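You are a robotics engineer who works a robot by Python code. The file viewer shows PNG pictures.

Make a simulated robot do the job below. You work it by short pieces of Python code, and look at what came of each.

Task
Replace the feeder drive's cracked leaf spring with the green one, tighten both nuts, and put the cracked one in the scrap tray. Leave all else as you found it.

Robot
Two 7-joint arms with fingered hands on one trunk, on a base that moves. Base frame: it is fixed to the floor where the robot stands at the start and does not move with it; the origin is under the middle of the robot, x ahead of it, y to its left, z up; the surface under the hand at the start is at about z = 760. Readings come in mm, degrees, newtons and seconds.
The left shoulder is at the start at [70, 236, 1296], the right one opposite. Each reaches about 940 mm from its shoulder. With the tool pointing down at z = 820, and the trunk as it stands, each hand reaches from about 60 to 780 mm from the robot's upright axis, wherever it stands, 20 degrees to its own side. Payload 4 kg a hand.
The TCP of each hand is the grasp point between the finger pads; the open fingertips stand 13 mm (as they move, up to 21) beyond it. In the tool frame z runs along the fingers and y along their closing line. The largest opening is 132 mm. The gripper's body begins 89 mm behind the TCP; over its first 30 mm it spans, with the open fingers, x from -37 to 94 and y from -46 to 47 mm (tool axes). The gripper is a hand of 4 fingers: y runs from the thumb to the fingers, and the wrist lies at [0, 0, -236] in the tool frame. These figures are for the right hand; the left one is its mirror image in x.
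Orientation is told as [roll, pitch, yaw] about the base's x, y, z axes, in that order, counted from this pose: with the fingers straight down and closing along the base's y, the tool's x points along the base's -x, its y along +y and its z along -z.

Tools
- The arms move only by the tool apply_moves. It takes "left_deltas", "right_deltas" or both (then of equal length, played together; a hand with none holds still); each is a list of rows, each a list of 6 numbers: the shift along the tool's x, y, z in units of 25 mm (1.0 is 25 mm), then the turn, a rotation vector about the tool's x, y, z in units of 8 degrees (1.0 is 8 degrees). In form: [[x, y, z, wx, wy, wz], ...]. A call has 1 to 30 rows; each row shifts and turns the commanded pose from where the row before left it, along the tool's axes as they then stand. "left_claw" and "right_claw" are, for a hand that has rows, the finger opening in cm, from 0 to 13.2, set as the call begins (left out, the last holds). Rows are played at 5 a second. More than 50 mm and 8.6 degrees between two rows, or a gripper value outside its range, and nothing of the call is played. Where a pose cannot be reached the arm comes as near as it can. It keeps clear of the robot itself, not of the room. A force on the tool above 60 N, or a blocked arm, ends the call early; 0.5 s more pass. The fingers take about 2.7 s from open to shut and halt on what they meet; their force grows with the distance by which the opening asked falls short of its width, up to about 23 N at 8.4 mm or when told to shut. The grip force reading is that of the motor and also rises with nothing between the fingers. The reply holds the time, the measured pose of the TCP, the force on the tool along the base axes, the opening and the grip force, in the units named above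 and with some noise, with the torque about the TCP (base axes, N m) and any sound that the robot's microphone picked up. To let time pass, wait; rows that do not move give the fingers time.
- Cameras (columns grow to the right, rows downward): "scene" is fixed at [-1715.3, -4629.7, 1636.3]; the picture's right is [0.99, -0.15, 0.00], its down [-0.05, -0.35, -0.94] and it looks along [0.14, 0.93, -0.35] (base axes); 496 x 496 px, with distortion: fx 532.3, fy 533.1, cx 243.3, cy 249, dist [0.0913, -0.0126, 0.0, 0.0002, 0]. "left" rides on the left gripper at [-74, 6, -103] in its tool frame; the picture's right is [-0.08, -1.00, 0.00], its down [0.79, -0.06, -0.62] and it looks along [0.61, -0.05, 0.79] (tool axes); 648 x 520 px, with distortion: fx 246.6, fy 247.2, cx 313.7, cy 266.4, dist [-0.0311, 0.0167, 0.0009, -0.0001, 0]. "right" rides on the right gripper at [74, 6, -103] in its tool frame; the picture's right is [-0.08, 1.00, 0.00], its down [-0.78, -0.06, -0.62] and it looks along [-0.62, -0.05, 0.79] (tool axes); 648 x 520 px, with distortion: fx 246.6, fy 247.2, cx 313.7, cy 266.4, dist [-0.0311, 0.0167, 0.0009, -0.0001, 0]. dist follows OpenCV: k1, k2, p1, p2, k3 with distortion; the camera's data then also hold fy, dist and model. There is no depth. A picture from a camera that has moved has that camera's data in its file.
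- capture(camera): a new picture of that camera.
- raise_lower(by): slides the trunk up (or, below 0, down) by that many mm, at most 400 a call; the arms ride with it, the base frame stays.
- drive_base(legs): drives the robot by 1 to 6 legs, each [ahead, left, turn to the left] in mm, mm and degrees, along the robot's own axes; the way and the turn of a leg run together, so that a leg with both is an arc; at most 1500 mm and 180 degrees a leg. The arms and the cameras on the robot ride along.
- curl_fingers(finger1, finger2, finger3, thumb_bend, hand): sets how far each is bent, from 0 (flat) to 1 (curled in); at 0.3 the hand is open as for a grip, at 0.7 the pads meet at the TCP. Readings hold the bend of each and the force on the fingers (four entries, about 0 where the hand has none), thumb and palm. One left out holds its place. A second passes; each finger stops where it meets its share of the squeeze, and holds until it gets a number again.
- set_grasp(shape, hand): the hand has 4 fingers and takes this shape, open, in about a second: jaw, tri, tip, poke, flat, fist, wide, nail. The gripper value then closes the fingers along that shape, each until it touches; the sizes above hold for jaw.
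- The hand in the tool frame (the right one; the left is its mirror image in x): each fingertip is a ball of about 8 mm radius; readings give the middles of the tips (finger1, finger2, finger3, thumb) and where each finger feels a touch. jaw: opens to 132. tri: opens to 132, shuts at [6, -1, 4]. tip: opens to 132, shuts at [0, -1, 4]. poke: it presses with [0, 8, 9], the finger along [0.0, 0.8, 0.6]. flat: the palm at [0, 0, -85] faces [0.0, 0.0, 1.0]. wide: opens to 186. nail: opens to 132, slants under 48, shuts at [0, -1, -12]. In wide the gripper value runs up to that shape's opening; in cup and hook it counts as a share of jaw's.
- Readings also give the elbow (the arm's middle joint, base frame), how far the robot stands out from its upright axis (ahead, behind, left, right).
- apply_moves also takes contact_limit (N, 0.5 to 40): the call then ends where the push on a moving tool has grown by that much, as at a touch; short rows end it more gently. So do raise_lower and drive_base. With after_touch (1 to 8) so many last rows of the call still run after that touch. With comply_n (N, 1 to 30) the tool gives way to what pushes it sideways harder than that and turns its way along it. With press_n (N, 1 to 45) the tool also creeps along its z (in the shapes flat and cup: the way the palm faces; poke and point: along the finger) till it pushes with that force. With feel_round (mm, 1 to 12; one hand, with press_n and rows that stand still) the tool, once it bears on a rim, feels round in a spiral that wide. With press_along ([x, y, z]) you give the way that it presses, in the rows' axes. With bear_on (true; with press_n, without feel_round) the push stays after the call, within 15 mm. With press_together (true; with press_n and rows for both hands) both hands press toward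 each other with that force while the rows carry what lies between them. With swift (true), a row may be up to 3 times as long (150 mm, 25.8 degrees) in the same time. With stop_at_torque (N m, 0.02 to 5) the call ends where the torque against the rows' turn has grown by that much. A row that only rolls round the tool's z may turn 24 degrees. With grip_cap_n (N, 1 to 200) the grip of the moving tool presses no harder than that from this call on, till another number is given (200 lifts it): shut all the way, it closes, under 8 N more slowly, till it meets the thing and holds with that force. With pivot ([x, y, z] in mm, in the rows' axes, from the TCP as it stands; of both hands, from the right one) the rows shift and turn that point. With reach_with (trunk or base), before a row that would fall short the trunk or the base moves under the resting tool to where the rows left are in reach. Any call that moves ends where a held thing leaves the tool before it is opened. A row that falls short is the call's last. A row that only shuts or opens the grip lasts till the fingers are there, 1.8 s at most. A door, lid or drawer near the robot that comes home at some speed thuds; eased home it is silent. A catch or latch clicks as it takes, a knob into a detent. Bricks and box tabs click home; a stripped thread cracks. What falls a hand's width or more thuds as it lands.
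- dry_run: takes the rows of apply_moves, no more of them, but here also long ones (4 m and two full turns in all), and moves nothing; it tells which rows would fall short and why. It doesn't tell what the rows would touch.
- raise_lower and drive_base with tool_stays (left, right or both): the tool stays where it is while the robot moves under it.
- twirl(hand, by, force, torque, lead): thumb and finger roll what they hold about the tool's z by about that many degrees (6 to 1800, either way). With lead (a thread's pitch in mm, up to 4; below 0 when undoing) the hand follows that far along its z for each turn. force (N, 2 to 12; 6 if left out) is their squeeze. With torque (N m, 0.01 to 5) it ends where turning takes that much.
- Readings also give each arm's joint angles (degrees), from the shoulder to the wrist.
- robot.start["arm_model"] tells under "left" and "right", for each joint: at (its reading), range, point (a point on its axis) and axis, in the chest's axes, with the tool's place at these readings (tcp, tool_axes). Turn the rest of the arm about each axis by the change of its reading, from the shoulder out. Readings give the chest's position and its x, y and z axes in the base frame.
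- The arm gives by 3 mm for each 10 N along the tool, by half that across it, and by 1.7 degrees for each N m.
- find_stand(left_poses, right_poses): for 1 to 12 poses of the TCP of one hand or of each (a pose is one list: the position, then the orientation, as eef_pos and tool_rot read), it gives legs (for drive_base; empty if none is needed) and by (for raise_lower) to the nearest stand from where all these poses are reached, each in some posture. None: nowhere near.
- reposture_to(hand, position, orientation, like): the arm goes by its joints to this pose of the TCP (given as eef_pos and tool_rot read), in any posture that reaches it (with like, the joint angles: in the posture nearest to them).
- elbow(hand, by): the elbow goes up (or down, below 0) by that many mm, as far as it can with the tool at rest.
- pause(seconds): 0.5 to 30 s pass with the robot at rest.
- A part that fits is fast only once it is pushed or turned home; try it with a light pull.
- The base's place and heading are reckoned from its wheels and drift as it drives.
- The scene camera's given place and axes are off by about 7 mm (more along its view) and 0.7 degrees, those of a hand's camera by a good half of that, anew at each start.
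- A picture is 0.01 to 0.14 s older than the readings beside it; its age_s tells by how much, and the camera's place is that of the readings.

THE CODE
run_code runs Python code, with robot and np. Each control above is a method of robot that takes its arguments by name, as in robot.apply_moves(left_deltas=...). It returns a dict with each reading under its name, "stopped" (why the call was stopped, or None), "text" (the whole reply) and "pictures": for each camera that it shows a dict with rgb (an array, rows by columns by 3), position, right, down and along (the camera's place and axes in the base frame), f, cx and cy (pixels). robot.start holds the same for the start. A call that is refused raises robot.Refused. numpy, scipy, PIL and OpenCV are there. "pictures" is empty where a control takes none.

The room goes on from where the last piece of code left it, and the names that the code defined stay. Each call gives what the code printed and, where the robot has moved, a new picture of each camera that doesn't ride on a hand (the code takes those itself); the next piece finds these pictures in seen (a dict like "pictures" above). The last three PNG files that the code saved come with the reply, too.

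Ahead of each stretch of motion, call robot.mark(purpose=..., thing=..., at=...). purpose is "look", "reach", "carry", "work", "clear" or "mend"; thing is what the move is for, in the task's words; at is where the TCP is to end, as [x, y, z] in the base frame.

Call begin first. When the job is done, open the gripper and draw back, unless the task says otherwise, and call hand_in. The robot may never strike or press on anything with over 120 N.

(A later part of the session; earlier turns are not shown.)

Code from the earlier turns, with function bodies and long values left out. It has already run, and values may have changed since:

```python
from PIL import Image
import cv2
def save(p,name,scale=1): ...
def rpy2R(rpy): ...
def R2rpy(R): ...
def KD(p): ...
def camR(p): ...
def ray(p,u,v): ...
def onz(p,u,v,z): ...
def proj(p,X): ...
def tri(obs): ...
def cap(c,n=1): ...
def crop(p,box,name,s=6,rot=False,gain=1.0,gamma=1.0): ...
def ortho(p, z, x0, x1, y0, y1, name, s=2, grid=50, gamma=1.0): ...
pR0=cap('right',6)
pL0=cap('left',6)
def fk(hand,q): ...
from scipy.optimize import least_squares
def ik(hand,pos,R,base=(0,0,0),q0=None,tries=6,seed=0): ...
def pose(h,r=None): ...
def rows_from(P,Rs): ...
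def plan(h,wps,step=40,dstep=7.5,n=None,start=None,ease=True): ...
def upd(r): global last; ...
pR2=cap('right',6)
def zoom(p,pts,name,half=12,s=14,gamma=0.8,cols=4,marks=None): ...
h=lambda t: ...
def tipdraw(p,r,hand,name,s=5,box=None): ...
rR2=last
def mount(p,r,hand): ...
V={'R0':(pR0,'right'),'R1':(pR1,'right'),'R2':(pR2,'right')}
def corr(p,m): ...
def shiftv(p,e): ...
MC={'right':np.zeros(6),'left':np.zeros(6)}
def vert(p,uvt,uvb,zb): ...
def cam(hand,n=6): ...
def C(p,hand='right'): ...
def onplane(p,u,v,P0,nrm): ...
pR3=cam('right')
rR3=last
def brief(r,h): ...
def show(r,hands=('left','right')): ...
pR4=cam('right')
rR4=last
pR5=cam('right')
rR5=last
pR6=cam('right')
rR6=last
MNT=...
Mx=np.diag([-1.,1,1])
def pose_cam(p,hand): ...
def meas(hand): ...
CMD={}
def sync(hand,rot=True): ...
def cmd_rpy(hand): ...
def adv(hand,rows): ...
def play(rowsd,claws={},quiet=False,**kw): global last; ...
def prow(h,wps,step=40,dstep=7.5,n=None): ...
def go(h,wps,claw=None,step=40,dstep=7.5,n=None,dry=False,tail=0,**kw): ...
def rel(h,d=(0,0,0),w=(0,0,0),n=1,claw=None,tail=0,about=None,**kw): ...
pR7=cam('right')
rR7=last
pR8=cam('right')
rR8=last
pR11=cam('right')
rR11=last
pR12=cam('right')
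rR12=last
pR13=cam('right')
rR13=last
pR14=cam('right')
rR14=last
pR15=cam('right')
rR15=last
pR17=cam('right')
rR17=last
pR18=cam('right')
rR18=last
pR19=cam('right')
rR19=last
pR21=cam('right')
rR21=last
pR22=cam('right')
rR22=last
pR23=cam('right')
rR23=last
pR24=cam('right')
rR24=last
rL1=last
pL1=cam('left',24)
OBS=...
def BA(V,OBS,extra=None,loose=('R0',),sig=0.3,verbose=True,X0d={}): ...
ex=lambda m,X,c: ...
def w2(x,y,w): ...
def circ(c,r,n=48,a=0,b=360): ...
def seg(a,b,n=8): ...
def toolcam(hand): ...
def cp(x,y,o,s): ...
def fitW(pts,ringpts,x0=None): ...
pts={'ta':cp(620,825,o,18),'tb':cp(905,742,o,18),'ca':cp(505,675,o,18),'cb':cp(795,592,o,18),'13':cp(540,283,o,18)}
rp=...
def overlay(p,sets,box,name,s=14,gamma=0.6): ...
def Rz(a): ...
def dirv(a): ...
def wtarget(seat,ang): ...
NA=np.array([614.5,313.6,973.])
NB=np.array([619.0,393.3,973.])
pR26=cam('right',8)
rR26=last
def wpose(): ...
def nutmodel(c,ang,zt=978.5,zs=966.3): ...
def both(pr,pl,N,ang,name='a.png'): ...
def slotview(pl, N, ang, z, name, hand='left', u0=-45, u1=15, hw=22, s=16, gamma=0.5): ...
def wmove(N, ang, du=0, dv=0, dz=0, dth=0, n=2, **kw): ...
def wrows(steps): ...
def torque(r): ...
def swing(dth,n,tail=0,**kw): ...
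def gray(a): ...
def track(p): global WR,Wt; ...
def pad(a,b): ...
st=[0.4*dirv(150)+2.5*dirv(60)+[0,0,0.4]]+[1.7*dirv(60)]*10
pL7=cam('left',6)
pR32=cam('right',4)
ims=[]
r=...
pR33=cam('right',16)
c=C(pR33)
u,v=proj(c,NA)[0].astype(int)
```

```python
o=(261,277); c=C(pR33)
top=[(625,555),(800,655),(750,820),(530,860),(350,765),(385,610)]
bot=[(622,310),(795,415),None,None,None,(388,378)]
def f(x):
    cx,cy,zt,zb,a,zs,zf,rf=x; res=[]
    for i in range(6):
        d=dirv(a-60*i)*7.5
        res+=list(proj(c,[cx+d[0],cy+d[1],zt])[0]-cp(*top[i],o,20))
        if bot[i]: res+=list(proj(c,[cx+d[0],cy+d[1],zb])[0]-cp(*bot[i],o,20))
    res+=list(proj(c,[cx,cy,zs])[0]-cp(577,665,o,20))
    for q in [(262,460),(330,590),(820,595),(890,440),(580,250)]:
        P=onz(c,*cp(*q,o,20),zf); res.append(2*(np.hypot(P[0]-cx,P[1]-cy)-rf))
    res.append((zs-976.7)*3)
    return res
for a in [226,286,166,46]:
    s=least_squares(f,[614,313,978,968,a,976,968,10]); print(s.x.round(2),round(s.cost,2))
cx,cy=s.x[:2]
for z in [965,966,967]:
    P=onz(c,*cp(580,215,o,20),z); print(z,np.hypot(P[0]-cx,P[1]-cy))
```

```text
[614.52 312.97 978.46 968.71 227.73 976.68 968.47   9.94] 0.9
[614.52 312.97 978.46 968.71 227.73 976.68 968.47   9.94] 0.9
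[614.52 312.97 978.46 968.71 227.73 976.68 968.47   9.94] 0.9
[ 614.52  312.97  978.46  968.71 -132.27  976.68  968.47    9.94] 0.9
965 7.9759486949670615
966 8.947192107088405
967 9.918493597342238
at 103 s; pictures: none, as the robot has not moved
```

```python
robot.mark(purpose='clear',thing='far nut',at=[470,70,1010])
P0=CMD['right'][0]; e0=cmd_rpy('right')
r=play({'right':wrows([-4*dirv(86),-7*dirv(86)+[0,0,0.5],-9*dirv(86)+[0,0,2]])},quiet=True)
P0=CMD['right'][0]
r=go('right',[(P0+[-22,-28,14],e0),([470,80,1010],[0,0,48])],step=35)
robot.mark(purpose='reach',thing='far nut',at=[619,393,964])
last=robot.set_grasp(shape='nail',hand='left')
r=go('left',[([619,393.3,985],[0,0,85])],claw=2.4,tail=1); brief(r,'left')
pL8=cam('left',8); rL8=last; save(pL8,'a.png',2)
tipdraw(C(pL8,'left'),rL8,'left','b.png',7,(210,180,410,320))
```

```text
t 107.0 stopped: None
  right [469.4, 81.0, 1007.4] [0.3, -0.2, 48.1] F [0.7, -0.1, -0.8] M [-0.04, 0.0, 0.01] gap 8.7 grip 22.9
  cmd right [ 470.   80. 1010.] [ 0. -0. 48.]
t 111.2 stopped: None
  left [619.9, 392.4, 984.8] [0.3, -0.3, 85.1] F [1.0, -0.9, 0.5] M [0.01, 0.01, 0.01] gap 24.3 grip 0.0
  cmd left [619.  393.3 985. ] [ 0.  0. 85.]
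    bend [0.01, 0.69, 0.01, 0.51]
    finger forces [0.1, 0.1, 0.1, 0.1, 0.0, 0.0]
    fingertips [[-23.9, 102.1, -12.0], [0.0, 20.4, -10.9], [23.5, 103.4, -11.4], [-0.2, -21.6, -12.9]]
    joint angles [116.6, 36.0, -125.8, 112.0, -64.6, 12.6, -23.0]
at 111 s; pictures: scene, a.png, b.png
```

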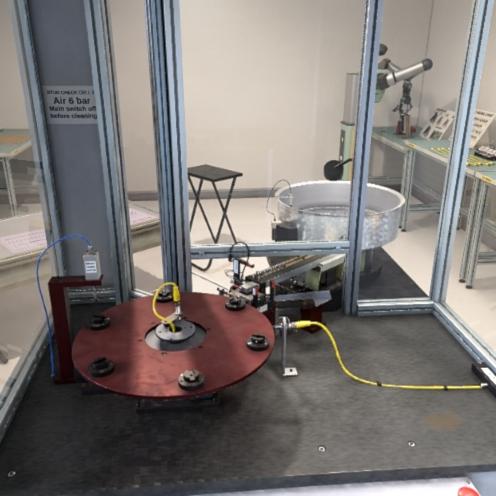

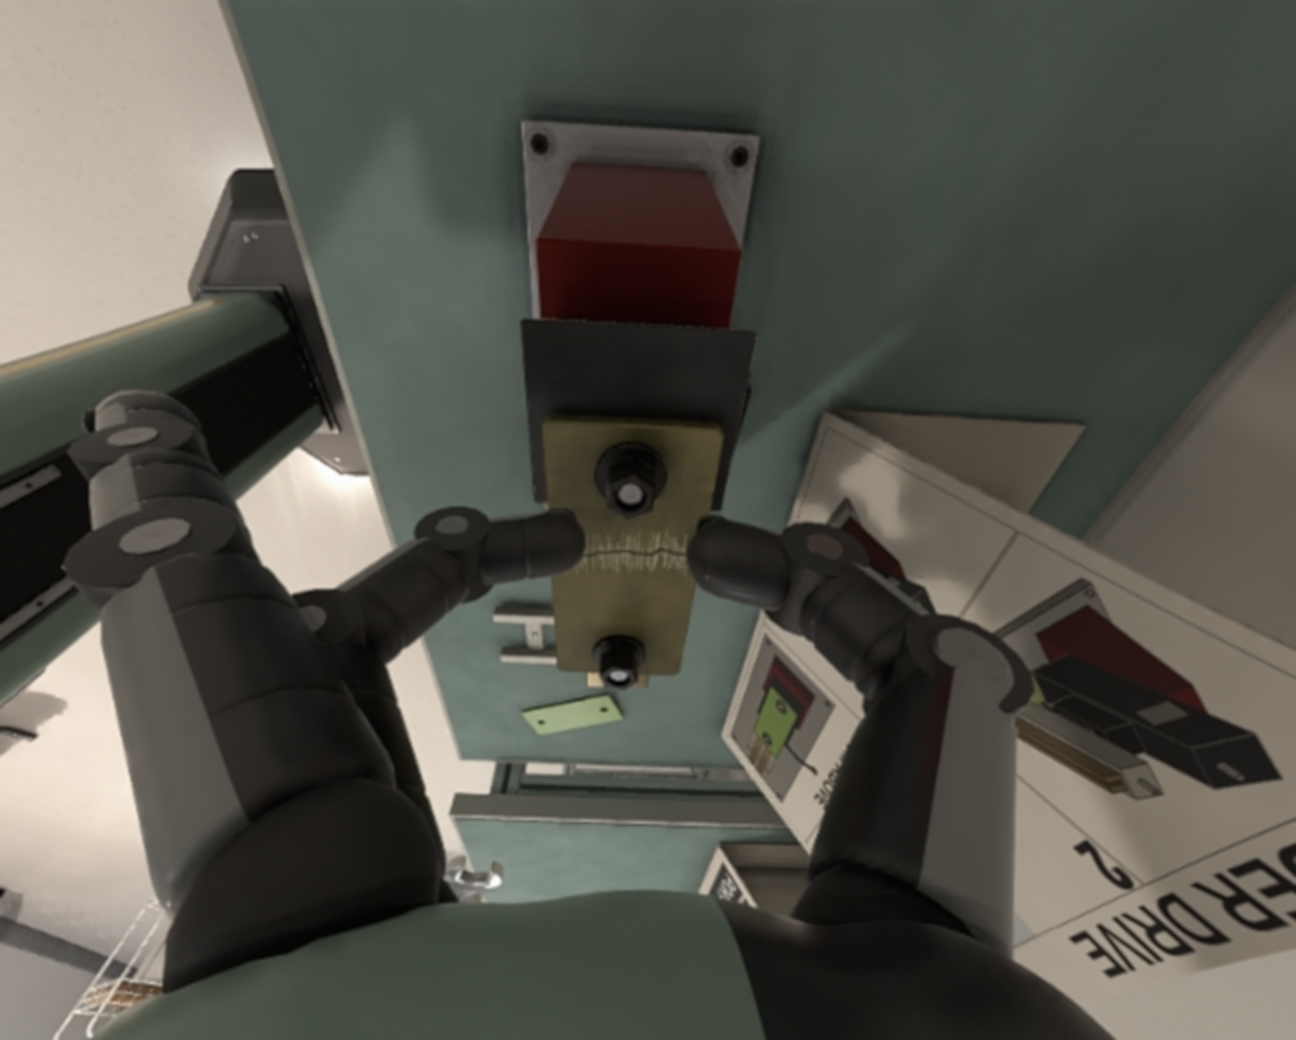

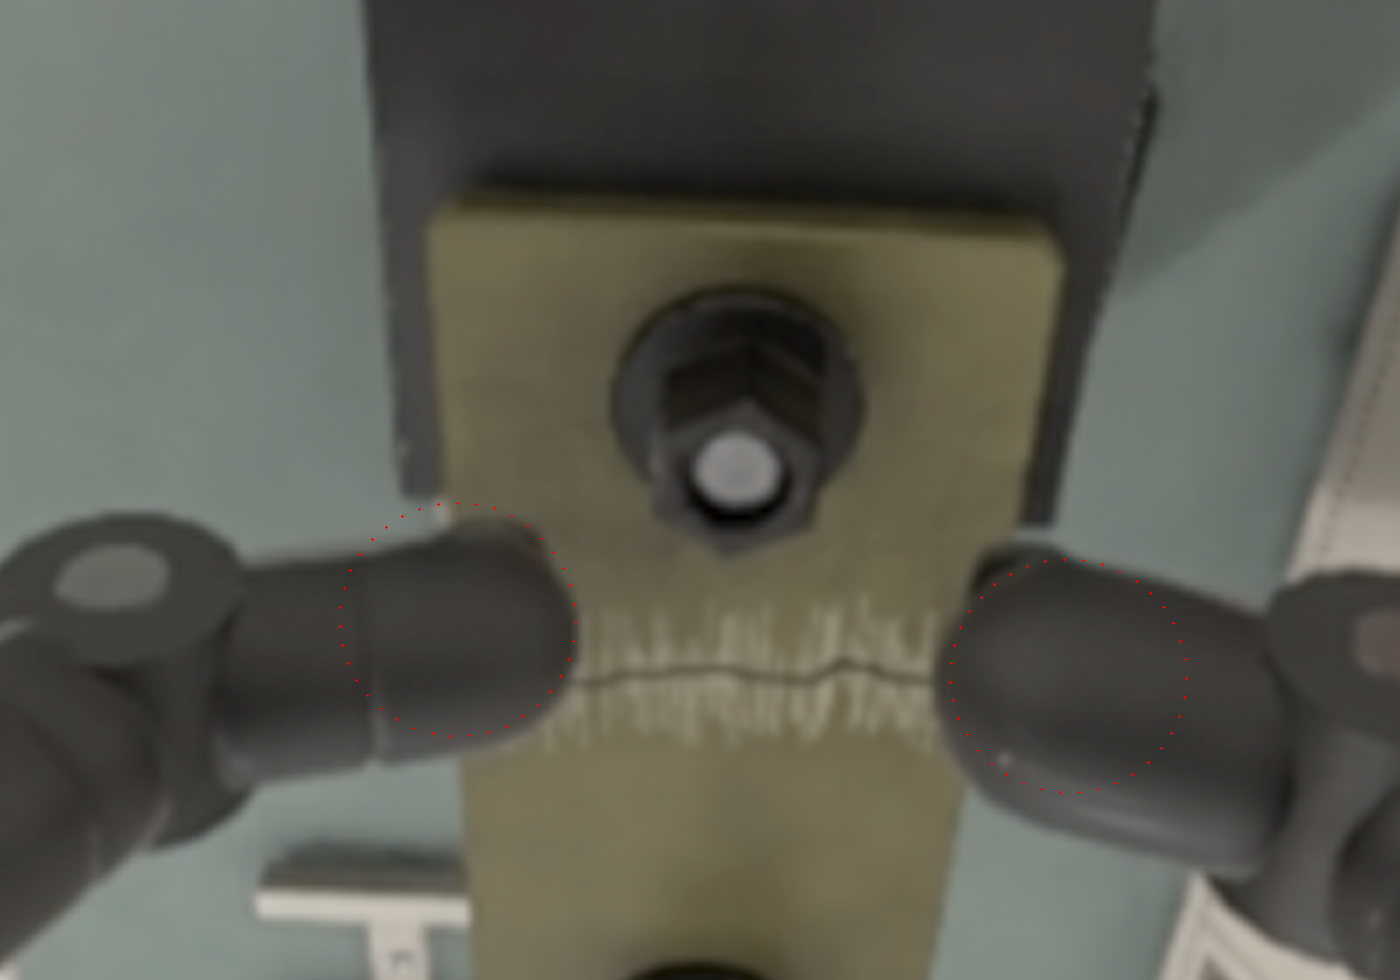

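```python
S=[mount(p,r,'right')[0] for p,r in [(pR0,robot.start),(pR2,rR2),(pR3,rR3),(pR4,rR4),(pR5,rR5),(pR6,rR6),(pR7,rR7),(pR8,rR8),(pR11,rR11),(pR12,rR12),(pR13,rR13),(pR14,rR14),(pR15,rR15),(pR17,rR17),(pR18,rR18),(pR19,rR19),(pR21,rR21),(pR22,rR22),(pR23,rR23),(pR24,rR24),(pR26,rR26)]]
S+=[Mx@mount(p,r,'left')[0] for p,r in [(pL0,robot.start),(pL1,rL1),(pL8,rL8)]]
print(np.mean(S,0),np.std(S,0))
V['L8']=(pL8,'left'); V['R33']=(pR33,'right')
o=(210,180)
OBS+=[('L8','sB',*cp(737,469,o,7)),('R33','sA',*cp(577,665,(261,277),20),.4)]
pp=[h((619,675)),h((540,143)),h((740,156)),h((534,633)),h((541,722)),h((604,709))]
zoom(pL8,pp,'a.png',half=10,s=16,cols=3,gamma=0.6)
ortho(C(pR21),764.3,480,620,-110,0,'b.png',9,grid=10)
```

```text
[  73.89346149    5.01903855 -103.34379266] [1.13408014 0.86887247 1.01141372]
at 111 s; pictures: a.png, b.png
```

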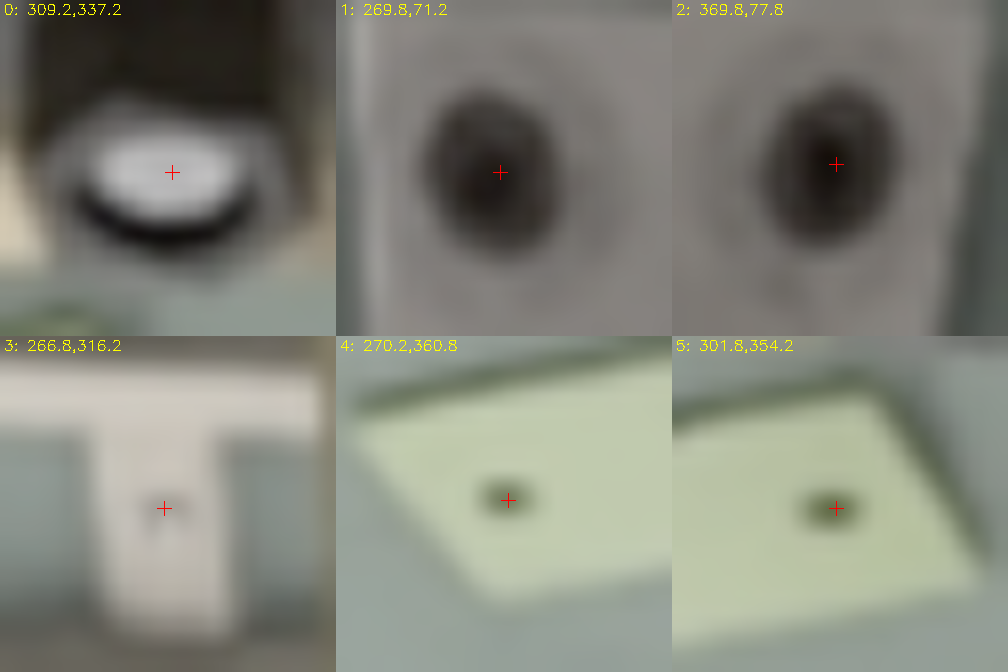

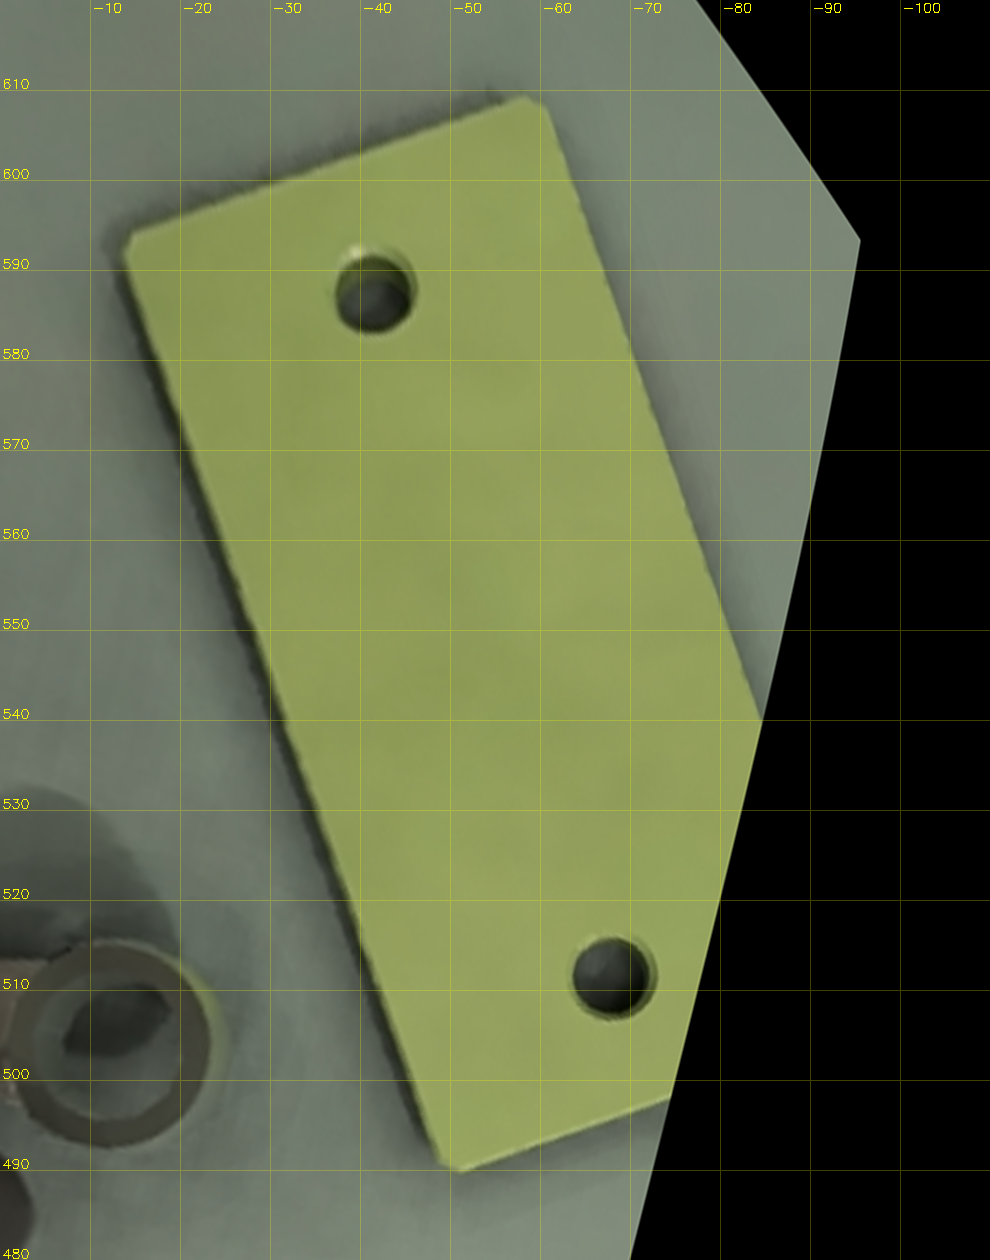

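```python
OBS+=[('L8','sA',309.0,337.1,.4),('L8','b3',269.3,71.4,.6),('L8','H',266.9,316.3,.4),('L8','g1',270.1,360.8),('L8','g2',301.6,354.3)]
TIPS=[('left',[0,20.4,-10.7],cp(458,637,(210,180),7)),('left',[0,-21.6,-12.6],cp(1075,697,(210,180),7)),('right',[0,19.8,-10.7],(354.5,260.3)),('right',[0,-22.3,-12.6],(263.7,267.8))]
def tc(hand,m):
    t,M=MNT[hand]; p=dict(pR0); p['position']=t; p['right'],p['down'],p['along']=M; return corr(p,m)
def ex2(m,X,c):
    res=list(ex(m,X,c))
    for hh,P,uv in TIPS: res+=list((proj(tc(hh,m[hh]),P)[0]-uv)/1.0)
    res.append((np.linalg.norm(X['sA']-X['sB'])-80)/.2); res.append((np.linalg.norm(X['g1']-X['g2'])-80)/.2)
    return res
m,X,cams=BA(V,OBS,ex2)
print([ (proj(tc(hh,m[hh]),P)[0]-uv).round(1) for hh,P,uv in TIPS])
MCnew=m
def intool(hand,uv,z,m=None):
    c=tc(hand,MC[hand] if m is None else m); return onplane(c,*uv,np.array([0,0,z]),np.array([0,0,1.]))
P,R=meas('left'); print(P)
print('stud B in tool',intool('left',cp(737,469,(210,180),7),P[2]-X['sB'][2],m['left']))
```

```text
cost 20.4 n 77
right [1.42 2.94 4.27 0.11 0.09 0.23] [0.44 0.39 0.86 0.11 0.13 0.12]
left [-2.51 -2.13 -0.   -0.02  0.04 -0.31] [0.42 0.38 0.84 0.1  0.12 0.15]
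R0 [-1.36 -0.14 -0.1  -0.03  0.03  0.12]
R1 [ 0.18 -0.42  0.37 -0.01 -0.02 -0.08]
R2 [-0.55 -0.57  0.17  0.01  0.02  0.03]
R21 [ 0.66  0.59 -0.02 -0.   -0.01  0.03]
R24 [-0.4   0.56 -0.78  0.03  0.07 -0.02]
L1 [-0.02  0.52  0.57 -0.01  0.01  0.02]
L8 [ 0.49 -0.81  0.31 -0.05 -0.03  0.03]
R33 [-0.23  0.1  -0.05  0.    0.01  0.01]
13 [456.6 107.7 765.6] [0.6 0.7 0.7]
H [522.5  88.8 763.2] [0.6 0.7 0.8]
H2 [541.7 637.5 762.9] [1.2 2.7 3.1]
b1 [559.5 240.4 773.4] [0.6 0.6 0.8]
b2 [660.8 234.7 773.5] [0.7 0.8 0.9]
b3 [571.9 471.7 773.3] [0.8 0.8 1. ]
g1 [512.3 -67.4 764. ] [0.8 0.8 0.8]
g2 [587.7 -40.5 763.9] [0.8 0.8 0.8]
jaw [458.1 132.6 764.6] [0.7 0.7 0.7]
ring [442.  -10.4 768.6] [0.7 0.8 0.8]
sA [614.4 313.6 975.5] [0.5 0.5 0.7]
sB [618.6 393.4 975.4] [0.6 0.5 0.7]
big [(('R1', 'jaw'), array([-0.2,  1.1]))]
[array([-0.2, -0.4]), array([-0.8, -0.6]), array([-0. , -0.4]), array([-0.2,  0.7])]
[619.60218028 392.4949452  984.75827947]
stud B in tool [-1.80830351  1.40235908  9.31943905]
at 111 s; pictures: none, as the robot has not moved
```

```python
MC['left']=m['left'].copy(); MC['right']=m['right'].copy()
WR0,Wt0,_=fitW(pts,rp)
NA=np.array([614.4,313.6,971.8]); NB=np.array([618.6,393.4,971.8]); ZS=965.3
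r=rel('left',(-1.1,1.9,-15),n=3,quiet=True)
r=rel('left',(0,0,-6.5),n=3,contact_limit=3); brief(r,'left')
pL9=cam('left',8); rL9=last
crop(pL9,(240,200,400,330),'a.png',8,gamma=0.55)
print(meas('left')[0])
```

```text
W in tool [-117.15   11.07    6.4    -1.95    1.84   20.76] res [ 0.  -0.9 -0.1 -0.6  1.2  1.4 -0.3  1.3 -0.9 -1.2  0.2  0.4  0.7 -1.
  0.6 -0.9  0.5 -0.2  0.3  0.5 -1.3 -0.2]
t 113.9 stopped: None
  left [620.7, 394.4, 963.4] [0.3, -0.4, 85.1] F [0.3, -0.7, -1.1] M [0.0, 0.02, 0.02] gap 24.5 grip 0.1
  cmd left [617.9 395.2 963.5] [ 0.  0. 85.]
    bend [0.01, 0.69, 0.01, 0.51]
    finger forces [0.1, 0.0, 0.1, 0.0, 0.1, 0.0]
    fingertips [[-23.9, 102.1, -12.0], [0.0, 20.4, -10.9], [23.4, 102.7, -12.6], [-0.2, -21.6, -12.9]]
    joint angles [114.1, 36.1, -126.7, 111.4, -63.2, 10.2, -23.5]
[620.19256364 394.83175033 963.98019815]
at 114 s; pictures: scene, a.png
```

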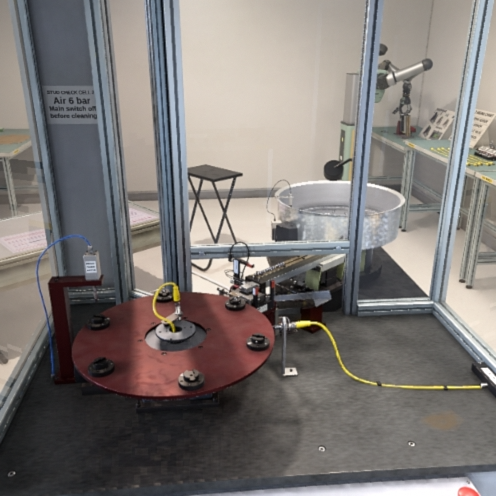

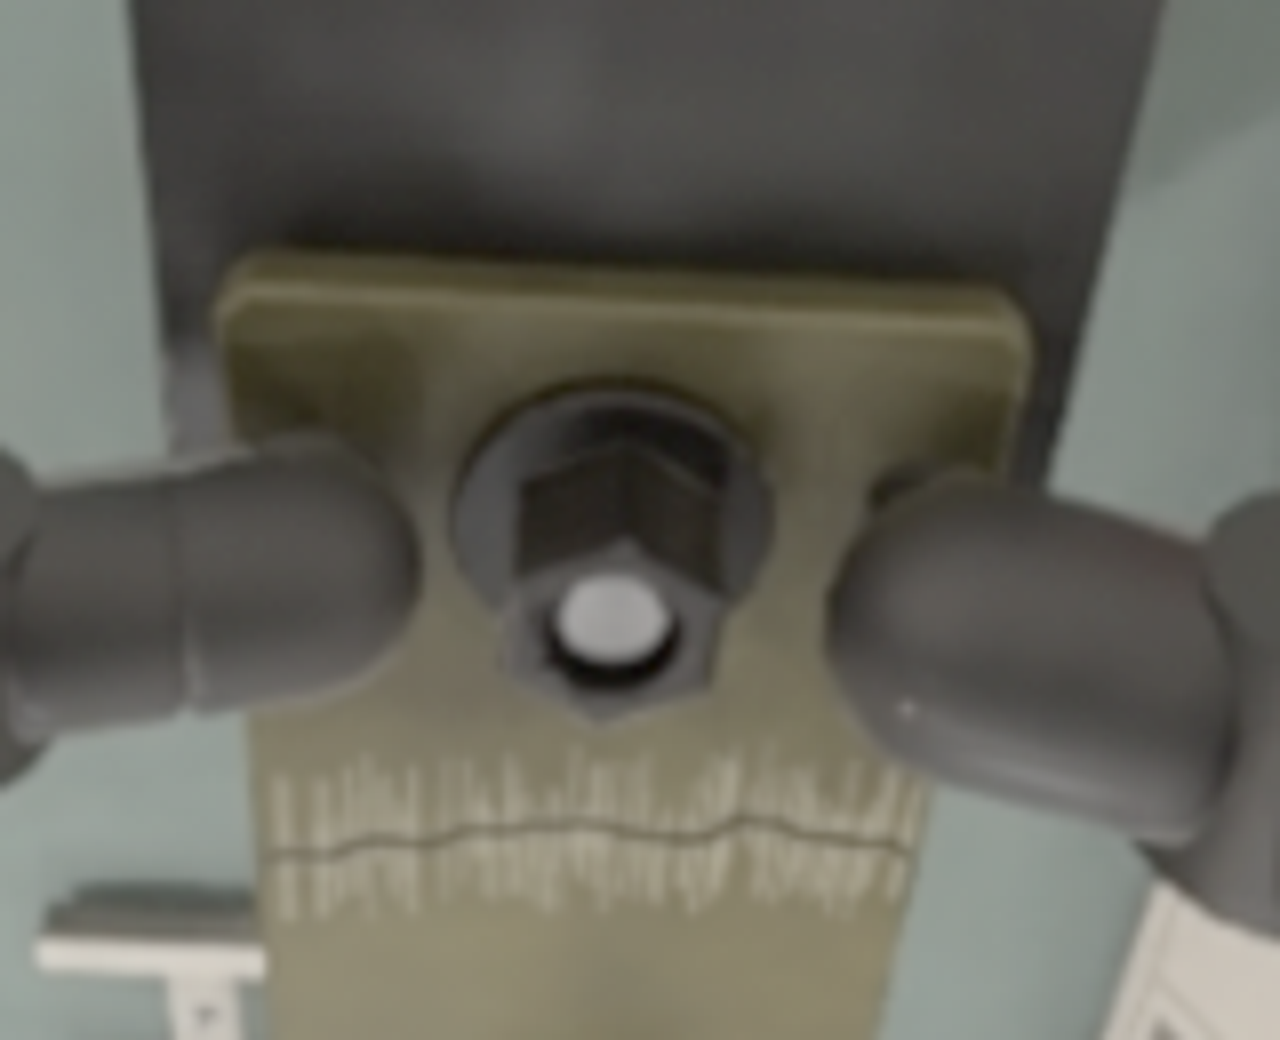

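```python
q=intool('left',cp(613,618,(240,200),8),963.7-975.4); print(q)
R=CMD['left'][1]; d=R@np.array([q[0]*0.8,q[1]-0.1,0]); print(d)
r=rel('left',d,claw=1.6,quiet=True)
robot.mark(purpose='work',thing='far nut',at=[618.6,393.4,974])
r=robot.twirl(hand='left',by=-40,force=10,lead=-1.25); last=r; print(r['text'])
pL10=cam('left',6)
crop(pL10,(240,200,400,330),'a.png',8,gamma=0.55)
```

```text
[  1.5922527    0.46335895 -11.7       ]
[-4.72995437e-01 -1.23728614e+00  4.60678171e-17]
time_s: 120.8
left_eef_pos: [616.9, 394.3, 965.4]
left_tool_rot: [0.1, -0.1, 125.0]
left_contact_force: [-0.2, 0.6, -0.4]
left_mean force: [-0.68, 0.77, 0.27]
left_moment: [0.02, 0.0, 0.0]
left_finger_gap: 17.8
left_grip_force: 0.0
left_shape: nail
left_bend: [0.02, 0.71, 0.02, 0.54]
left_finger forces: [0.0, 0.0, 0.1, 0.1, 0.1, 0.1]
left_fingertips: [[-22.1, 101.5, -11.6], [0.4, 17.2, -11.1], [22.9, 101.6, -12.0], [-0.4, -18.3, -13.5]]
left_joint angles: [104.0, 40.6, -112.2, 110.4, -74.3, 5.4, 13.1]
left_elbow: [474.3, 628.2, 1356.8]
right_eef_pos: [469.4, 80.7, 1007.7]
right_tool_rot: [0.3, -0.2, 48.1]
right_contact_force: [0.1, -0.1, -0.6]
right_mean force: [0.02, -0.07, -0.58]
right_moment: [-0.05, 0.01, 0.03]
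right_finger_gap: 8.7
right_grip_force: 23.3
right_shape: jaw
right_bend: [0.7, 0.69, 0.68, 0.66]
right_finger forces: [8.2, 7.0, 6.1, 0.0, 21.2, 0.0]
right_fingertips: [[23.4, 8.2, 5.4], [0.1, 10.3, 5.3], [-23.4, 11.4, 5.3], [0.0, -14.8, 4.3]]
right_touch: [[23.6, 3.2, 4.5], [-0.4, 3.9, 5.8], [-24.5, 6.7, 4.5], [0.7, -8.6, 4.0]]
right_joint angles: [116.6, 27.7, -112.7, 138.8, -65.8, 8.1, 60.3]
right_elbow: [492.8, -181.6, 1432.2]
trunk travel left (down, up): [-776.0, 164.0]
robot x, y, heading: [126.1, 189.0, 0.2]
stands out: [559.0, 288.0, 517.0, 447.0]
chest position: [131.4, 187.2, 1298.2]
chest axes: [[1.0, 0.0032, -0.0035], [-0.0032, 1.0, -0.0004], [0.0035, 0.0004, 1.0]]
fingers rolled: -40.0
strokes: 1
at 121 s; pictures: scene, a.png
```

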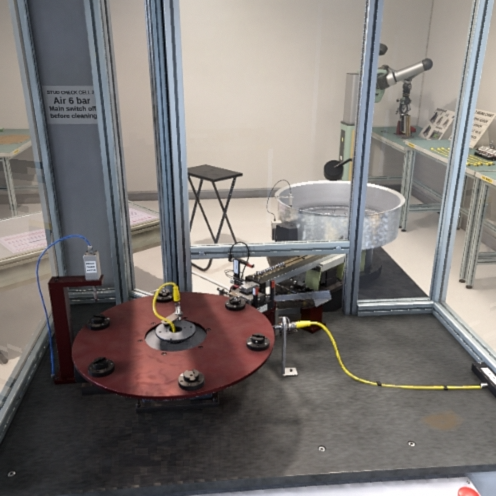

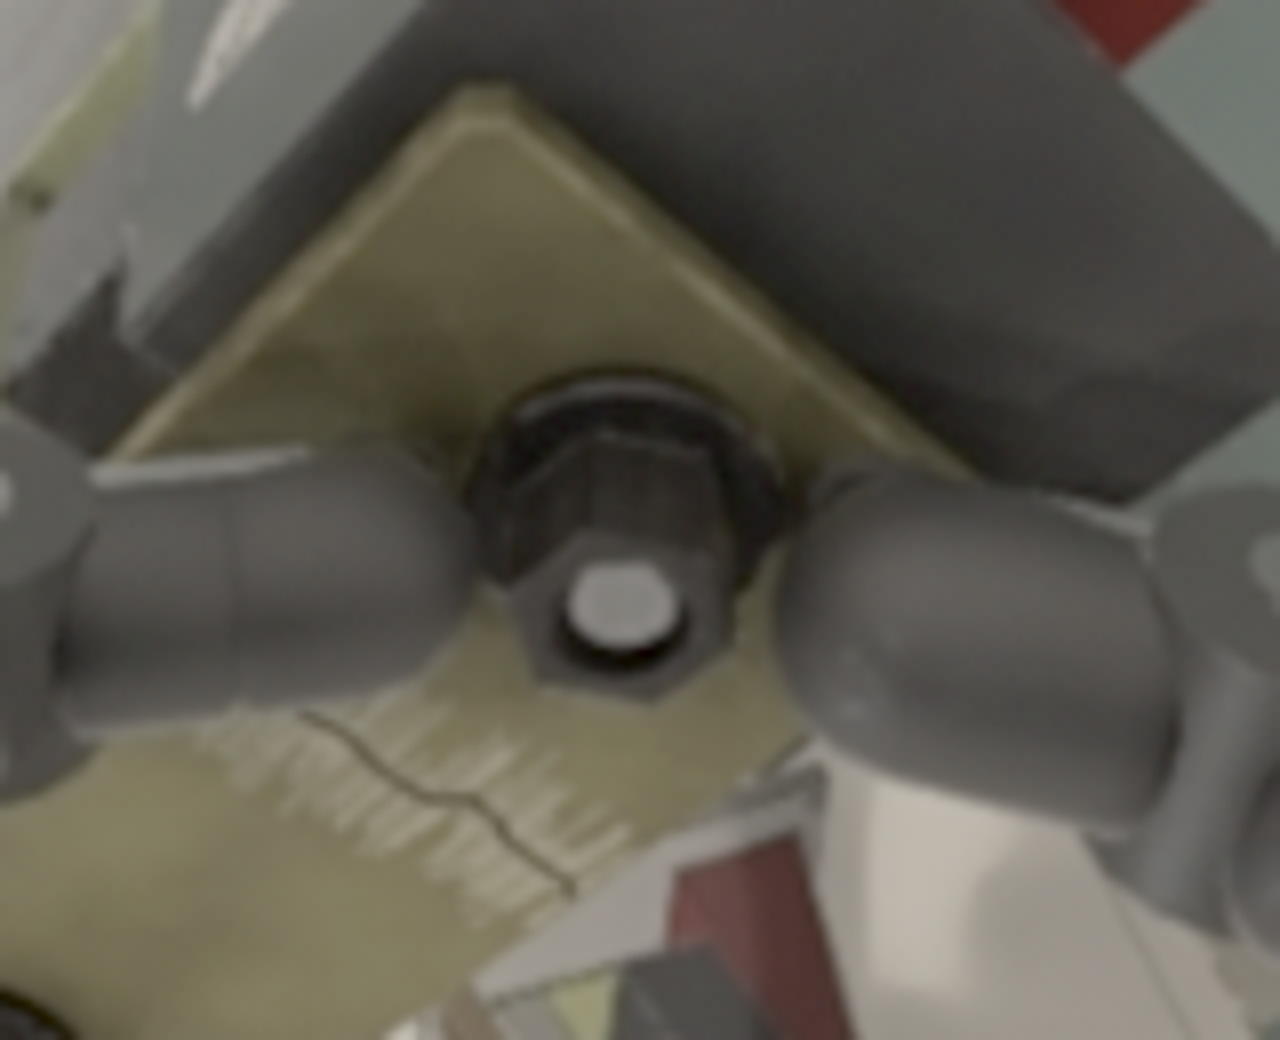

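```python
adv('left',[[0,0,-0.14/25,0,0,-5]]); print(CMD['left'][0],cmd_rpy('left'))
def roll(deg,mx=22):
    # deg > 0: anticlockwise seen from above
    n=int(np.ceil(abs(deg)/mx)); w=np.ones(n)
    if n>=3: n+=1; w=np.ones(n); w[0]=w[-1]=0.5
    return [[0,0,0,0,0,float(-deg*x/w.sum()/8)] for x in w]
Z=[[0]*6]
r=play({'left':roll(-160)},{'left':2.1})
pa=cam('left',4)
r=play({'left':Z*3},{'left':0}); brief(r,'left')
pb=cam('left',4)
r=play({'left':roll(30,10)+Z*2}); brief(r,'left')
pc=cam('left',4)
def strip(ps,box,name,s=5,gamma=0.55,cols=3):
    t=[cv2.resize((255*(p['rgb'][box[1]:box[3],box[0]:box[2]]/255.)**gamma).astype(np.uint8),None,fx=s,fy=s,interpolation=cv2.INTER_CUBIC) for p in ps]
    cols=min(cols,len(t))
    while len(t)%cols: t.append(t[0]*0)
    Image.fromarray(np.vstack([np.hstack(t[i:i+cols]) for i in range(0,len(t),cols)])).save(name)
strip([pa,pb,pc],(285,230,355,305),'a.png',7)
```

```text
[617.42700456 393.96271386 963.64      ] [  0.   0. 125.]
t 123.0 stopped: None
  left [618.2, 393.0, 965.4] [-0.1, 0.3, -35.2] F [0.0, 0.3, 0.5] M [0.03, -0.06, 0.0] gap 20.7 grip 0.1
  cmd left [617.4 394.  963.6] [ -0.   0. -35.]
t 124.9 stopped: None
  left [618.0, 394.1, 965.0] [0.1, 0.3, -34.9] F [1.1, 1.8, 0.1] M [0.04, -0.02, -0.02] gap 8.2 grip 22.7
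  > left_mean force: [0.33, 0.62, 0.03]
  > right_mean force: [0.09, -0.03, -0.73]
  cmd left [617.4 394.  963.6] [ -0.   0. -35.]
    bend [0.17, 0.73, 0.21, 0.9]
    finger forces [0.1, 18.8, 0.0, 0.1, 16.7, 0.1]
    fingertips [[-23.5, 86.3, 1.3], [0.0, 10.2, -11.0], [22.7, 82.8, 2.8], [-0.4, -14.3, -14.1]]
    touch [None, [1.6, 5.5, -7.0], None, [-0.7, -7.3, -10.7]]
    joint angles [115.7, 35.7, -128.3, 112.2, -61.9, 10.9, -142.9]
t 126.2 stopped: None
  left [617.1, 394.8, 965.7] [0.1, 0.1, -5.3] F [-0.2, 1.5, 1.7] M [0.06, 0.01, -0.07] gap 7.5 grip 22.7
  > left_mean force: [0.26, 0.45, 2.66]
  > right_mean force: [0.17, 0.16, -0.51]
  cmd left [617.4 394.  963.6] [ 0.  0. -5.]
    bend [0.19, 0.73, 0.24, 0.9]
    finger forces [0.0, 19.3, 0.1, 0.0, 19.3, 0.0]
    fingertips [[-22.8, 82.6, 2.8], [-0.3, 12.3, -10.8], [22.6, 80.3, 2.4], [-0.4, -14.3, -14.1]]
    touch [None, [1.6, 6.0, -6.9], None, [-2.0, -7.6, -8.7]]
    joint angles [113.1, 37.2, -124.5, 111.8, -65.1, 9.7, -114.3]
at 126 s; pictures: scene, a.png
```

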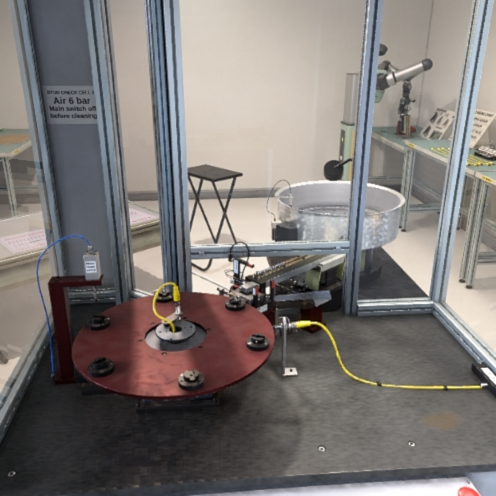

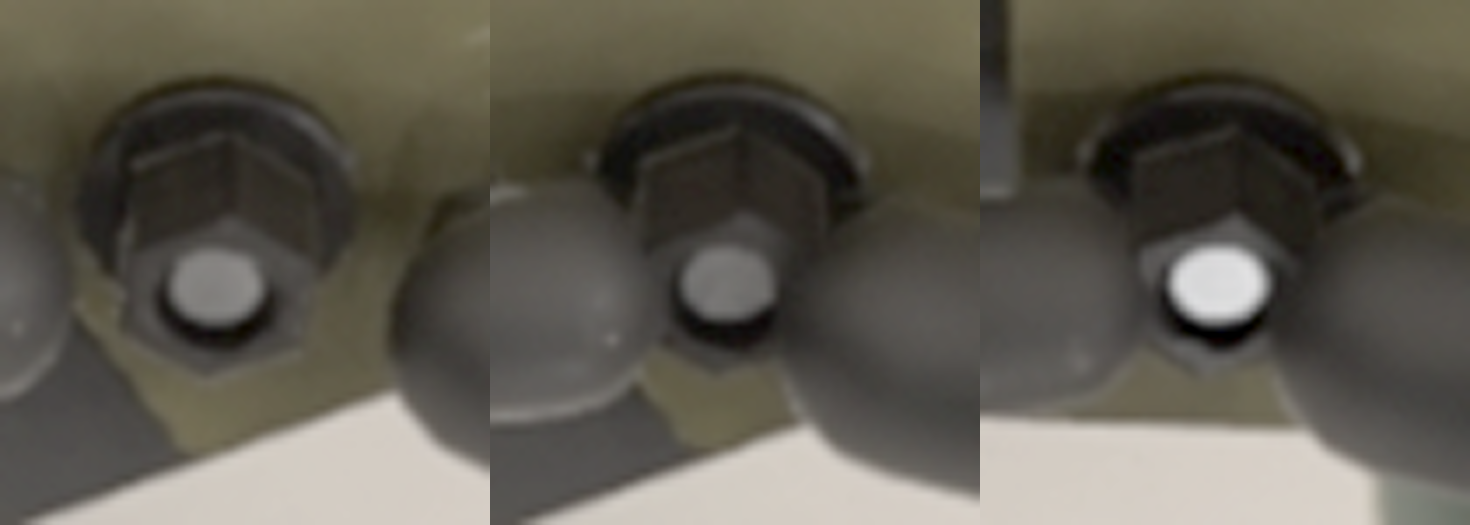

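```python
def up(dz): return [[0,0,-dz/25,0,0,0]]
r=play({'left':up(0.3)+roll(135)}); brief(r,'left')
p1=cam('left',3)
def regrip(back,dz=0,op=2.0,cl=0,**kw):
    r=play({'left':Z},{'left':op},quiet=True)
    r=play({'left':(up(dz) if dz else [])+roll(back)},quiet=True)
    return r
r=regrip(-180)
p2=cam('left',3)
r=play({'left':Z},{'left':0}); brief(r,'left')
r=play({'left':up(0.3)+roll(180)}); brief(r,'left')
p3=cam('left',3)
r=regrip(-180)
p4=cam('left',3)
strip([p1,p2,p3,p4],(285,225,355,305),'a.png',8,cols=2)
```

```text
t 128.4 stopped: None
  left [619.0, 392.2, 966.5] [0.4, -0.1, 130.0] F [3.5, -4.9, -0.3] M [0.01, 0.06, -0.02] gap 7.5 grip 23.2
  cmd left [617.4 394.  963.9] [  0.  -0. 130.]
    bend [0.19, 0.73, 0.24, 0.9]
    finger forces [0.0, 18.9, 0.0, 0.0, 18.5, 0.0]
    fingertips [[-22.8, 82.6, 2.8], [0.2, 11.4, -10.9], [22.6, 80.3, 2.4], [-0.4, -14.3, -14.1]]
    touch [None, [0.8, 6.0, -6.8], None, [-1.2, -6.9, -11.6]]
    joint angles [107.0, 39.8, -115.5, 110.7, -71.9, 7.2, 18.9]
t 134.5 stopped: None
  left [618.8, 394.3, 965.2] [0.1, 0.2, -49.9] F [1.1, 1.1, 0.9] M [-0.06, 0.03, 0.01] gap 12.9 grip 22.9
  > left_mean force: [0.99, 0.45, 0.04]
  > right_mean force: [0.07, -0.21, -0.51]
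  cmd left [617.4 394.  963.9] [ -0.   0. -50.]
    bend [0.12, 0.71, 0.15, 0.56]
    finger forces [0.0, 19.5, 0.1, 0.0, 17.2, 0.1]
    fingertips [[-22.8, 91.1, -4.2], [-0.2, 15.7, -10.2], [23.3, 87.8, -1.2], [0.2, -15.9, -12.0]]
    touch [None, [0.0, 10.9, -3.6], None, [-0.7, -9.9, -2.9]]
    joint angles [117.0, 35.1, -129.8, 112.5, -60.6, 11.4, -157.5]
t 137.1 stopped: None
  left [620.1, 393.1, 966.2] [-0.1, 0.1, 130.2] F [2.4, -1.7, 0.9] M [0.04, -0.01, -0.02] gap 11.5 grip 22.7
  cmd left [617.4 394.  964.2] [  0.  -0. 130.]
    bend [0.26, 0.71, 0.18, 0.56]
    finger forces [0.0, 19.6, 0.0, 0.0, 20.4, 0.0]
    fingertips [[-23.0, 79.2, 3.4], [-0.4, 14.5, -9.3], [23.4, 83.3, 2.1], [-0.1, -17.0, -11.8]]
    touch [None, [-0.6, 9.5, -2.9], None, [-0.7, -11.1, -3.7]]
    joint angles [106.6, 39.9, -115.1, 110.9, -72.2, 6.4, 19.2]
at 141 s; pictures: scene, a.png
```

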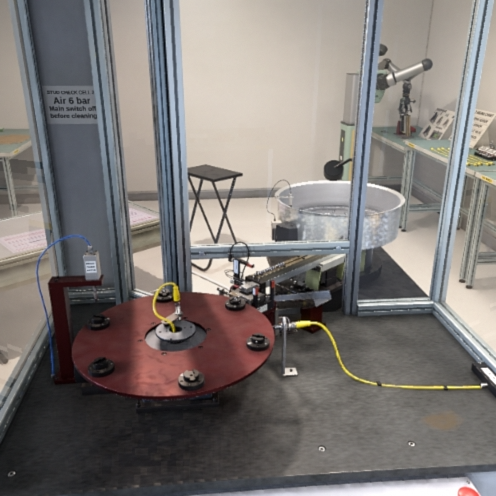

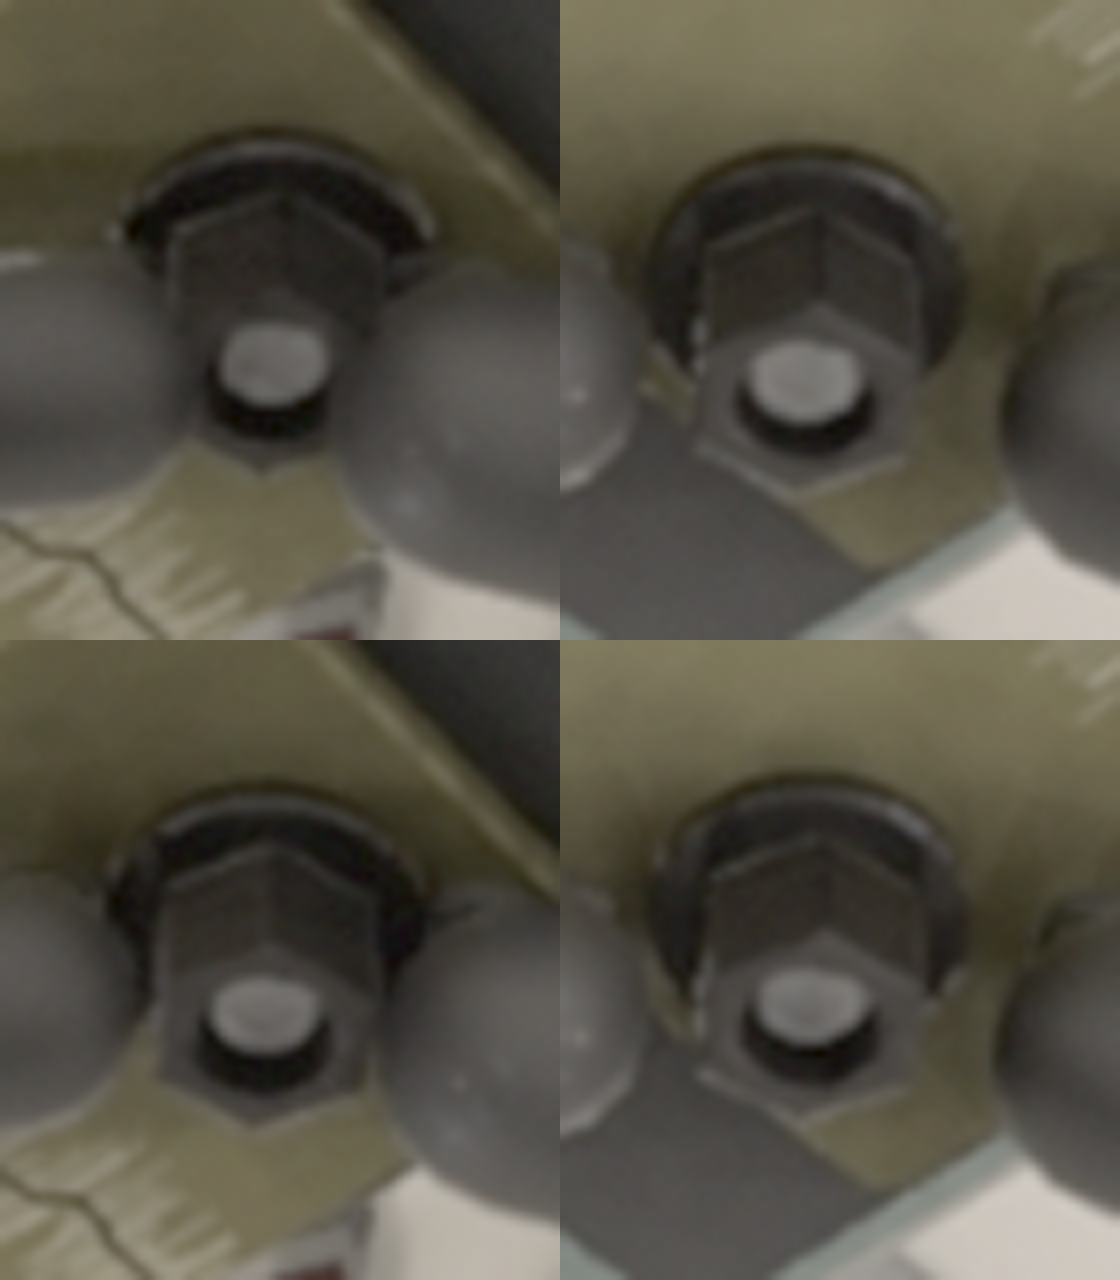

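```python
def undo_stroke(cap=12,pull=1.5,lead=0.625,ang=180):
    play({'left':Z},{'left':0},quiet=True,grip_cap_n=cap)
    r=play({'left':up(0.3)+roll(ang)+up(lead-0.3+pull)+Z*3},quiet=True)
    F=r['left_mean force']; print('t',r['time_s'],'z',CMD['left'][0][2].round(1),r['left_eef_pos'],'F',F,'gap',r['left_finger_gap'],'grip',r['left_grip_force'],r.get('left_touch'),r['stopped'],[l for l in r['text'].split('\n') if 'sound' in l or 'heard' in l])
    return r
r=rel('left',(0.5,-0.1,1.1),quiet=True)
ps=[]
for i in range(4):
    r=undo_stroke(); ps.append(cam('left',2))
    if r['left_mean force'][2]>-1.0 or r['stopped']: break
    regrip(-180,dz=-1.5,op=1.9)
strip(ps,(285,215,355,305),'a.png',6,cols=4)
```

```text
t 146.1 z 967.5 [618.4, 392.5, 969.3] F [-0.26, -1.65, -2.56] gap 7.6 grip 11.7 [None, [0.1, 5.4, -10.1], None, [-0.5, -7.6, -11.2]] None []
t 154.7 z 968.1 [619.7, 394.1, 969.2] F [-0.2, -1.98, -1.34] gap 8.0 grip 12.1 [None, [0.7, 6.2, -8.8], None, [0.0, -7.1, -12.2]] None []
t 163.2 z 968.7 [617.8, 393.6, 968.8] F [2.15, -1.57, -1.11] gap 8.3 grip 11.8 [None, [1.1, 5.5, -8.8], None, [-0.8, -6.8, -11.8]] None []
t 171.8 z 969.3 [619.6, 393.3, 969.6] F [1.13, -1.99, -2.14] gap 7.8 grip 11.8 [None, [1.0, 5.4, -9.5], None, [0.5, -7.2, -12.4]] None []
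at 176 s; pictures: scene, a.png
```

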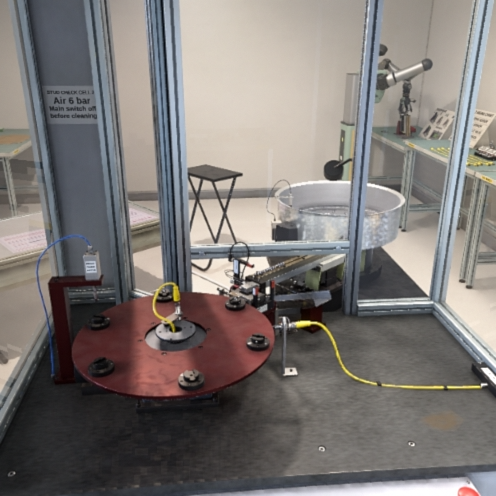

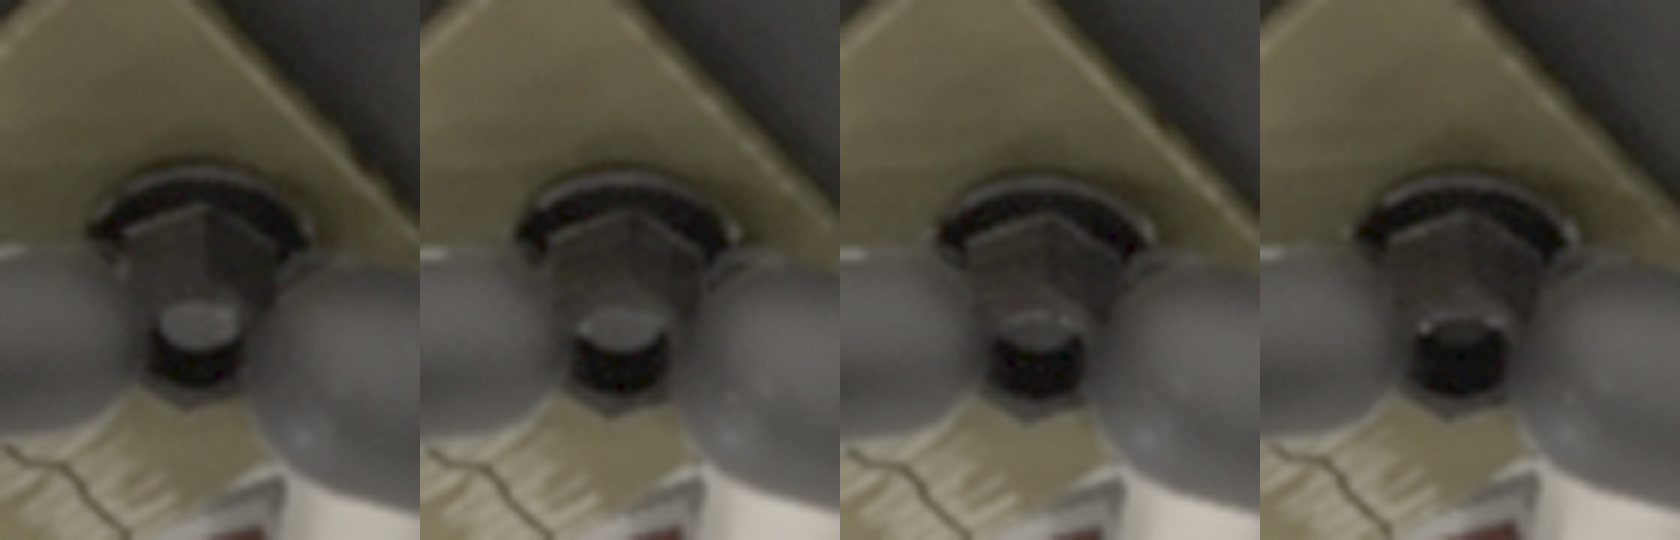

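```python
ps=[]
for i in range(8):
    r=undo_stroke(pull=1.8); ps.append(cam('left',2))
    if r['left_mean force'][2]>-0.8 or r['stopped']: print('free?'); break
    regrip(-180,dz=-1.8,op=1.9)
strip(ps,(285,205,355,305),'a.png',6,cols=4)
```

```text
t 180.6 z 970.3 [619.2, 392.1, 970.6] F [1.89, -1.85, -1.87] gap 6.9 grip 11.9 [None, [0.9, 6.4, -10.0], None, [-0.4, -7.2, -11.0]] None []
t 189.4 z 970.9 [617.7, 393.1, 971.2] F [0.47, -2.34, -1.89] gap 7.8 grip 12.5 [None, [1.4, 5.9, -8.5], None, [-0.1, -7.1, -10.2]] None []
t 198.2 z 971.5 [618.6, 393.7, 970.7] F [1.74, -2.43, -1.47] gap 8.1 grip 12.1 [None, [0.6, 5.9, -9.4], None, [-1.0, -6.5, -10.5]] None []
t 206.8 z 972.1 [618.7, 393.9, 972.7] F [-0.29, 0.05, -0.05] gap 7.7 grip 11.7 [None, [0.3, 6.1, -10.0], None, [1.0, -6.4, -12.0]] None []
free?
at 207 s; pictures: scene, a.png
```

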